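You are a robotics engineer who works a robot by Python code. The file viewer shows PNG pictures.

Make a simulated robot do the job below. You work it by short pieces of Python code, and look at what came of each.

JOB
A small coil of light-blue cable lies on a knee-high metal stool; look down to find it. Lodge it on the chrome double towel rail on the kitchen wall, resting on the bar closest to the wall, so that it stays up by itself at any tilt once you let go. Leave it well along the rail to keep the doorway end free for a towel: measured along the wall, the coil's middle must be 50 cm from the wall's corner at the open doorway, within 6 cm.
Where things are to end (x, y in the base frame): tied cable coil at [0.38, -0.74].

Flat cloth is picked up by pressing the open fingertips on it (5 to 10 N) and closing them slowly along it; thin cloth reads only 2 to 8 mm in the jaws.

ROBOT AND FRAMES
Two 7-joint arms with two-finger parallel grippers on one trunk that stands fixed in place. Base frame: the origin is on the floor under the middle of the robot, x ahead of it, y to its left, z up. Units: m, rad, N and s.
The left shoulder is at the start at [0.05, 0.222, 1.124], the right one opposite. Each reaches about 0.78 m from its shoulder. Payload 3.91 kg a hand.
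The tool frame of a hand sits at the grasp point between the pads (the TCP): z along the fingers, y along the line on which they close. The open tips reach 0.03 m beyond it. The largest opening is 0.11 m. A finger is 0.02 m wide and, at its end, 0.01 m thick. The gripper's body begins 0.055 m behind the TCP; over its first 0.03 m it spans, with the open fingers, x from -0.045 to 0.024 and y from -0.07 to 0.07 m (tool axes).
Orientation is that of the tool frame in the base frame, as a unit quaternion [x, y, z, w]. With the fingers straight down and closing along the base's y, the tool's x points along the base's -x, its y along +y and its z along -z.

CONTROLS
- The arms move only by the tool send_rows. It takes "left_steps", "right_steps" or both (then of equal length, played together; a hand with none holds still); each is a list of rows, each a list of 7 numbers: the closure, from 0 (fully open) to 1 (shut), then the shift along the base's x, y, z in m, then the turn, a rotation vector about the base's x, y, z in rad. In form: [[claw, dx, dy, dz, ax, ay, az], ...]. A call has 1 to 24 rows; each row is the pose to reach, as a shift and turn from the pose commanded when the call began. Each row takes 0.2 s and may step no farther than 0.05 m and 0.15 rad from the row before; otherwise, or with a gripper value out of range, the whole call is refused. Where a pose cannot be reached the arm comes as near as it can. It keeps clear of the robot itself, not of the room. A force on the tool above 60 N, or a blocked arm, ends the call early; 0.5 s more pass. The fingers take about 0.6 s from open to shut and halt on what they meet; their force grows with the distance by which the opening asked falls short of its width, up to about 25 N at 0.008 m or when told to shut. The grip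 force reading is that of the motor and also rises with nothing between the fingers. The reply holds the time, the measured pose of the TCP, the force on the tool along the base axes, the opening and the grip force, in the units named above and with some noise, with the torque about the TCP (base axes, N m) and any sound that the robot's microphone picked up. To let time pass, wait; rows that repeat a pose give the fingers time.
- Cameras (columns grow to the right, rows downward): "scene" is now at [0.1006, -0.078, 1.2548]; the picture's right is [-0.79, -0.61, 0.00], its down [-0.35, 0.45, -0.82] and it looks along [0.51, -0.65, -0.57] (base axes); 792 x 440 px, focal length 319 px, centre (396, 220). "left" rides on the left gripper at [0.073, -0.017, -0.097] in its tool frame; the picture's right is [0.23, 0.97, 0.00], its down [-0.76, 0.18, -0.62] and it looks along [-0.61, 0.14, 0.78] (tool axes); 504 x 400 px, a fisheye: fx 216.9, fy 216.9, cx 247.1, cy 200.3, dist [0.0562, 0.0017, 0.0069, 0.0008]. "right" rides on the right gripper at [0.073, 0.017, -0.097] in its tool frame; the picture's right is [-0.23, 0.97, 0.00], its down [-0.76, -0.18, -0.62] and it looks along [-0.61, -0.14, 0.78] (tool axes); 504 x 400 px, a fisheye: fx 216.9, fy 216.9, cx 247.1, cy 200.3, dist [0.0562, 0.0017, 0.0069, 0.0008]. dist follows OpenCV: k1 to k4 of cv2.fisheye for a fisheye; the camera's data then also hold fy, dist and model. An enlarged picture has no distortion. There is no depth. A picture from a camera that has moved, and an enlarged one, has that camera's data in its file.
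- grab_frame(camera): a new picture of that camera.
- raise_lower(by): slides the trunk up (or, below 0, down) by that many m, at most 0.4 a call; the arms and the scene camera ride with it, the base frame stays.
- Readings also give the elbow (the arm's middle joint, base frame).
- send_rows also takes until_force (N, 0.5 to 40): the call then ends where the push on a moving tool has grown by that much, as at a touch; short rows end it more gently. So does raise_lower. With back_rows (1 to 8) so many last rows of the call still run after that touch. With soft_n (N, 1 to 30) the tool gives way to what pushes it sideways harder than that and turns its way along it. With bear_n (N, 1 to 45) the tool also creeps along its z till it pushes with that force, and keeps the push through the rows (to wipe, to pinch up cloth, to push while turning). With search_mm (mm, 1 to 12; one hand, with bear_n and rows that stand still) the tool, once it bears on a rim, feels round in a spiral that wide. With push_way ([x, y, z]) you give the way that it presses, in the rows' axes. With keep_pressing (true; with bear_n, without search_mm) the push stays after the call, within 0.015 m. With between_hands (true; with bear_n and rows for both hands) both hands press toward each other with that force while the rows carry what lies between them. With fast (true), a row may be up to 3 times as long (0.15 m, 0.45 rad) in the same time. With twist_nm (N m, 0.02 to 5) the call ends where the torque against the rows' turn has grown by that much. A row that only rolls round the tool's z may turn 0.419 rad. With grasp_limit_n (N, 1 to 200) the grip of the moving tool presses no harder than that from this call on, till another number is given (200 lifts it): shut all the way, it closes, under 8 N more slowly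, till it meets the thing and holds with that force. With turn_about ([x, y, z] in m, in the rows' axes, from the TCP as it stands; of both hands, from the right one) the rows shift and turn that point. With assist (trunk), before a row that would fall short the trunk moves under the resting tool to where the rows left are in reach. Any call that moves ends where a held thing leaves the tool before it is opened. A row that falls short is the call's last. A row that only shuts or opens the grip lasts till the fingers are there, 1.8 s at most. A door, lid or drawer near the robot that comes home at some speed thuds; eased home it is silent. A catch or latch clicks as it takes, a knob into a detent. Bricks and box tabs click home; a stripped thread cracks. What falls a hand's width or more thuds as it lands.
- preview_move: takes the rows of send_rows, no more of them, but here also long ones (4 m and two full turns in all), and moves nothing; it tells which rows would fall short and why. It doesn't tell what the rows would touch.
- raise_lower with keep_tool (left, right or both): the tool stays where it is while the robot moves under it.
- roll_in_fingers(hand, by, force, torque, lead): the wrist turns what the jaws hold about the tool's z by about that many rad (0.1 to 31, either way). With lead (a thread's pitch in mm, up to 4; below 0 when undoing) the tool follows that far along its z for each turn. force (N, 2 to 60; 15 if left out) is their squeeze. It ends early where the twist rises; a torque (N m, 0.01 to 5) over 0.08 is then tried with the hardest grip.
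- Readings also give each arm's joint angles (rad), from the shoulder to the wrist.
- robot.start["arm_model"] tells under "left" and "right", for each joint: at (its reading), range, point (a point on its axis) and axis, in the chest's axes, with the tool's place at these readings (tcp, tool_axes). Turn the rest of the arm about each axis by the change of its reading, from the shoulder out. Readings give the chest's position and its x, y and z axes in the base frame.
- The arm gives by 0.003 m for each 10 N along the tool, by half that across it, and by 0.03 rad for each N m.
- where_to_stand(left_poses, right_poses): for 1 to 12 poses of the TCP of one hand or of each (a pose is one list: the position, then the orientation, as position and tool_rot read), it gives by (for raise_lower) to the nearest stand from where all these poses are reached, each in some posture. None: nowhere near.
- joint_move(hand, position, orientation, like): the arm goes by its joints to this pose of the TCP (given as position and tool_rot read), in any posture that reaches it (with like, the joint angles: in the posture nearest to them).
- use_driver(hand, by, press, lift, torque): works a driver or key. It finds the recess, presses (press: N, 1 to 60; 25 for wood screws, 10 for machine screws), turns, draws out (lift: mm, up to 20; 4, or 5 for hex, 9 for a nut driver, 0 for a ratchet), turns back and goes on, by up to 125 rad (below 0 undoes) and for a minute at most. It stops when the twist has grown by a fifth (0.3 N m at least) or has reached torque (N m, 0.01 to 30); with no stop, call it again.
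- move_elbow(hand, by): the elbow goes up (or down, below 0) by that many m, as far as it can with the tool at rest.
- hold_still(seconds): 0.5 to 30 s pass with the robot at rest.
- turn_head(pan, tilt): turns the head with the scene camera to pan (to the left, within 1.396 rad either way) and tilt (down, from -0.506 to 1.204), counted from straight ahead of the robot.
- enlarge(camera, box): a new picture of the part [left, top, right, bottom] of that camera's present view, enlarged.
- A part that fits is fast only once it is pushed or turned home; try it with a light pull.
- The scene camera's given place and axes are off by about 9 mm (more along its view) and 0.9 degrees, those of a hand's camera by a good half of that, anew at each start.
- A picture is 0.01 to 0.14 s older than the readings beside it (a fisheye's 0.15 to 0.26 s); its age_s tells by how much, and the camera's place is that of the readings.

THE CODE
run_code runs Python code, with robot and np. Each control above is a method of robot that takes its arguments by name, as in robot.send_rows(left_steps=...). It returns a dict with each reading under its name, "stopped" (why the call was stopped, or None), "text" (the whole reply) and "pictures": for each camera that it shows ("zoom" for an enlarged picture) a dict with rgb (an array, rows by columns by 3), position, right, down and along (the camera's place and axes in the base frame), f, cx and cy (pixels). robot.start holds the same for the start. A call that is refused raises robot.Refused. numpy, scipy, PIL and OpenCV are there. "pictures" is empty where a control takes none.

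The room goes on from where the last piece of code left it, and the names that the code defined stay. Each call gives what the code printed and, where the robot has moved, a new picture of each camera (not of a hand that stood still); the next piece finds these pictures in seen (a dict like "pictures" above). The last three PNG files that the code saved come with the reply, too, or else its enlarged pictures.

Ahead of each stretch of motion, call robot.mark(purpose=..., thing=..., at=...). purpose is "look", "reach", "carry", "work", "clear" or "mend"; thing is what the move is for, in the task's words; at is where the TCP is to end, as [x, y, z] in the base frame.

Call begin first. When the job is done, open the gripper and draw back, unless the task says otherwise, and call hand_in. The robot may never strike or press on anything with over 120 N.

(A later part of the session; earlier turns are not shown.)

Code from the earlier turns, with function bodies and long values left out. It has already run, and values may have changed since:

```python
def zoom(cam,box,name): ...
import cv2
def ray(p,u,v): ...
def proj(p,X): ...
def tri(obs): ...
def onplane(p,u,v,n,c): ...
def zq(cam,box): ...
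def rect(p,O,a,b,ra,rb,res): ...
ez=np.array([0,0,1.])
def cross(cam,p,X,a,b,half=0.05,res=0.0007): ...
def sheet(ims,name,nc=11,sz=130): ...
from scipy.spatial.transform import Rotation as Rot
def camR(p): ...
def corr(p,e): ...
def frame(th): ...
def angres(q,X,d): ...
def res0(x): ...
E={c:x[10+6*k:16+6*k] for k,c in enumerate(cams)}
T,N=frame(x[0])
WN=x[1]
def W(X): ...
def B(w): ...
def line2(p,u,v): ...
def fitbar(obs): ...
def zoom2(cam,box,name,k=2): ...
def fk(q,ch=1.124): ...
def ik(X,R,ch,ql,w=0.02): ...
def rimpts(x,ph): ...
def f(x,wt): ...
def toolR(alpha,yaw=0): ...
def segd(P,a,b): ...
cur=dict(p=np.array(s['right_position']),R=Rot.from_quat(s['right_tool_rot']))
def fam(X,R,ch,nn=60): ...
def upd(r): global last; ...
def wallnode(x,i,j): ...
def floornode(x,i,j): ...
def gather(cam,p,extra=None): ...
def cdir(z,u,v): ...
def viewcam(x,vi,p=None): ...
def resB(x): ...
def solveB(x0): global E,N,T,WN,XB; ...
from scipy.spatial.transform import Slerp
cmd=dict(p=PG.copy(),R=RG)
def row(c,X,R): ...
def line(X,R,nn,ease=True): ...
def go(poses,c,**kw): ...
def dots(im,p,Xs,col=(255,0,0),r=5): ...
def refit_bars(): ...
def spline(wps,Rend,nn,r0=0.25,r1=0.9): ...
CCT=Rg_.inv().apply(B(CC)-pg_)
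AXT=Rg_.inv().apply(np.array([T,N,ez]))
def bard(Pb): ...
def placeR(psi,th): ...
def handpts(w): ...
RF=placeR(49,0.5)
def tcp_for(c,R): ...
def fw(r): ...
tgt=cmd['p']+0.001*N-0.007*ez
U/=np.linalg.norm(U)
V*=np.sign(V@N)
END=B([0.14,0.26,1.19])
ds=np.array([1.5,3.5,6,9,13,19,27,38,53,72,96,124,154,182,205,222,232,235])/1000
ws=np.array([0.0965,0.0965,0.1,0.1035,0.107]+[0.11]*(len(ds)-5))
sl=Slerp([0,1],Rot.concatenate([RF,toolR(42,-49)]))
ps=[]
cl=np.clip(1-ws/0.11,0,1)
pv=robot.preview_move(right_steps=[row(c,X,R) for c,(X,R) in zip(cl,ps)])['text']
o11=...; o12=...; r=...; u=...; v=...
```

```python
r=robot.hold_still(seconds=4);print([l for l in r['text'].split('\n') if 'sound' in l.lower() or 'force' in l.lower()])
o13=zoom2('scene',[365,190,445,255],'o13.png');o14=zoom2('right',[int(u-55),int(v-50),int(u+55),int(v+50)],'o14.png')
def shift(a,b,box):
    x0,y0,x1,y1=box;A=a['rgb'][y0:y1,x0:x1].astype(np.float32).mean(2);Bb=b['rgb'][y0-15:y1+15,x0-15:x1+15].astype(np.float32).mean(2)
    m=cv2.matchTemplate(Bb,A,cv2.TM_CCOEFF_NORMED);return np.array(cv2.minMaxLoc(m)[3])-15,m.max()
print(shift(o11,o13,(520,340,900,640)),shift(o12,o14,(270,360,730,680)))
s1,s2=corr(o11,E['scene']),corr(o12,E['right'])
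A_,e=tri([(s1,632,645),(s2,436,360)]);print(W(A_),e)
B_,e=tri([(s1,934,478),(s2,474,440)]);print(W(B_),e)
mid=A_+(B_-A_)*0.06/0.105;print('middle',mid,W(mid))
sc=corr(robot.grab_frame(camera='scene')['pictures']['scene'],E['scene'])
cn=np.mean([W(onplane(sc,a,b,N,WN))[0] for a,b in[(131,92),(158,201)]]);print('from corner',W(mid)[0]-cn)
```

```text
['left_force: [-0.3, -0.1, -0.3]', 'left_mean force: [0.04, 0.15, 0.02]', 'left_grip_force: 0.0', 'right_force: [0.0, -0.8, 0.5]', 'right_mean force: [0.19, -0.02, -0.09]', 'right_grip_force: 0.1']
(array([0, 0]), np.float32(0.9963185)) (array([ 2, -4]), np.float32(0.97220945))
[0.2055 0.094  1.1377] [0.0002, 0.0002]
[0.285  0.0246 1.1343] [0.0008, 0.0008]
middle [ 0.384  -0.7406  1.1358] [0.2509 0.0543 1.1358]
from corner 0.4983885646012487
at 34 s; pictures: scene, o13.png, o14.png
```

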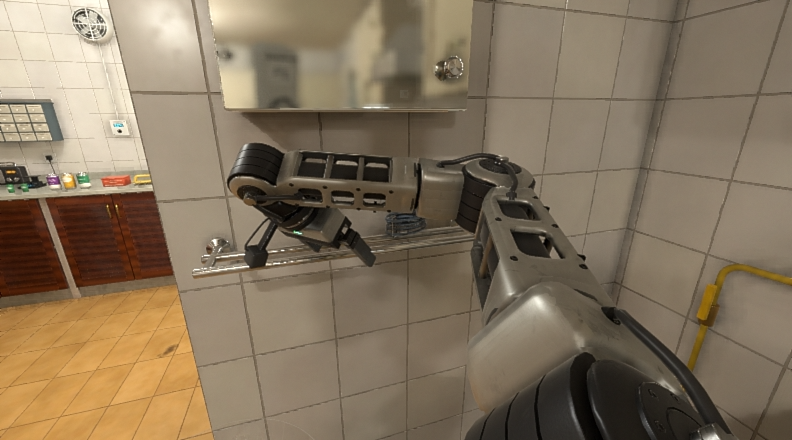

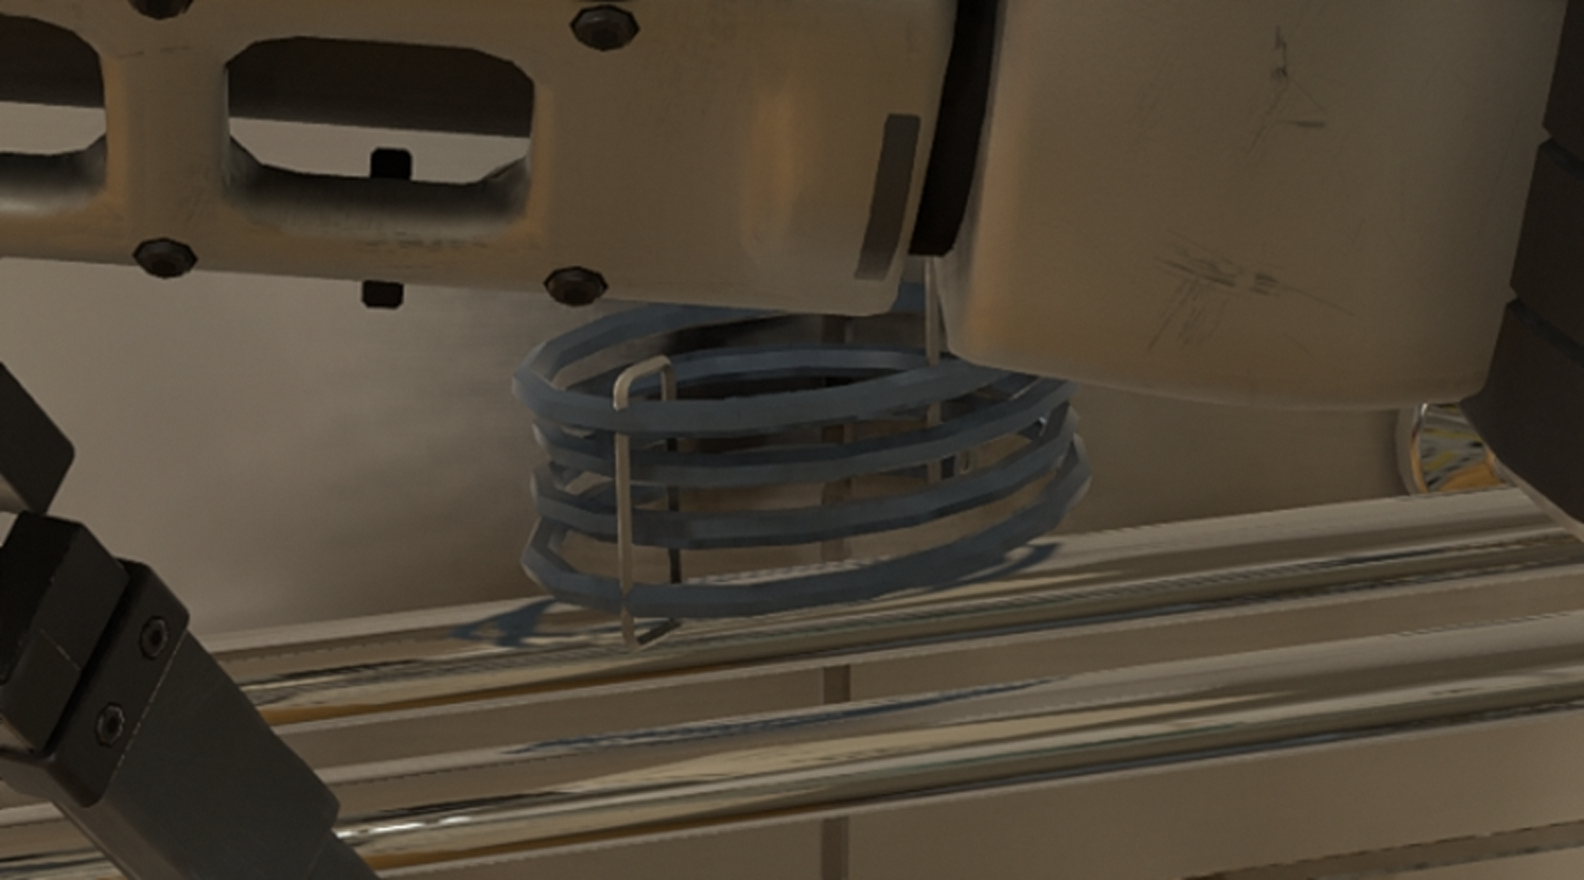

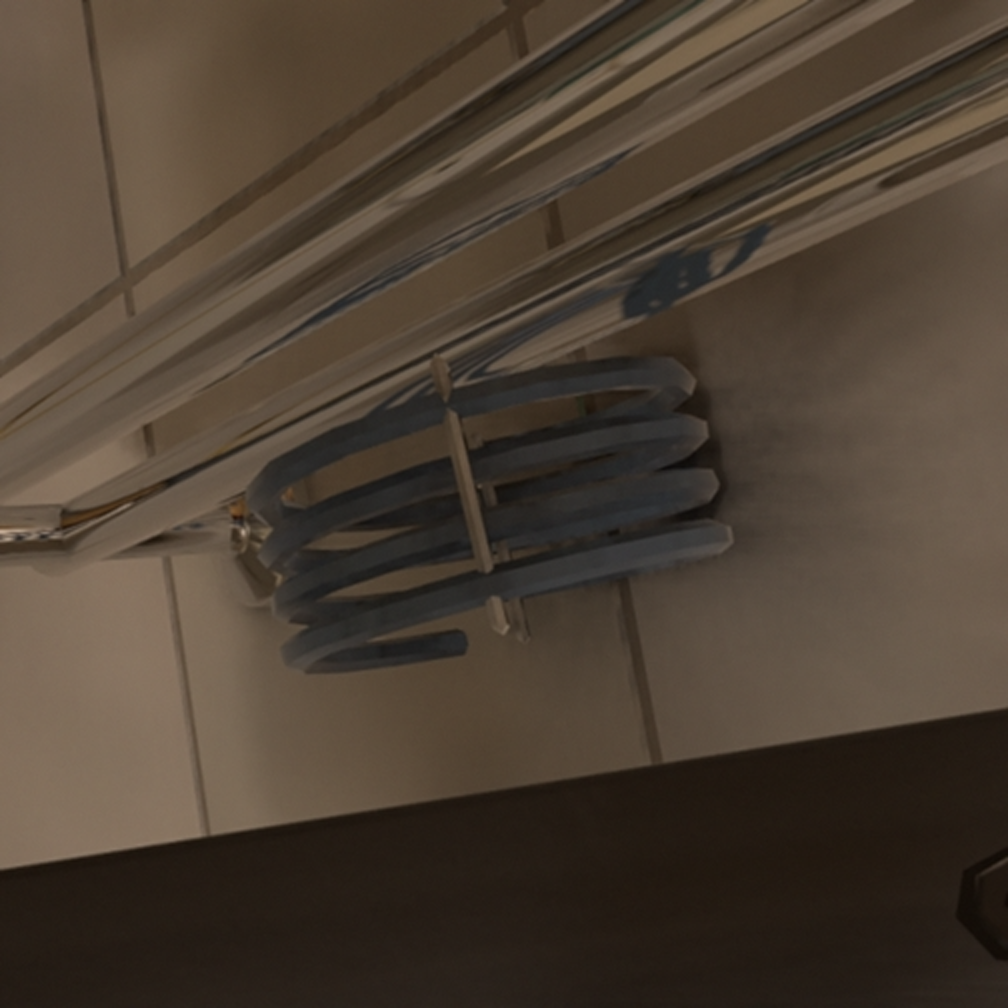

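Request:
hand_in()

```text
Handed in.
```

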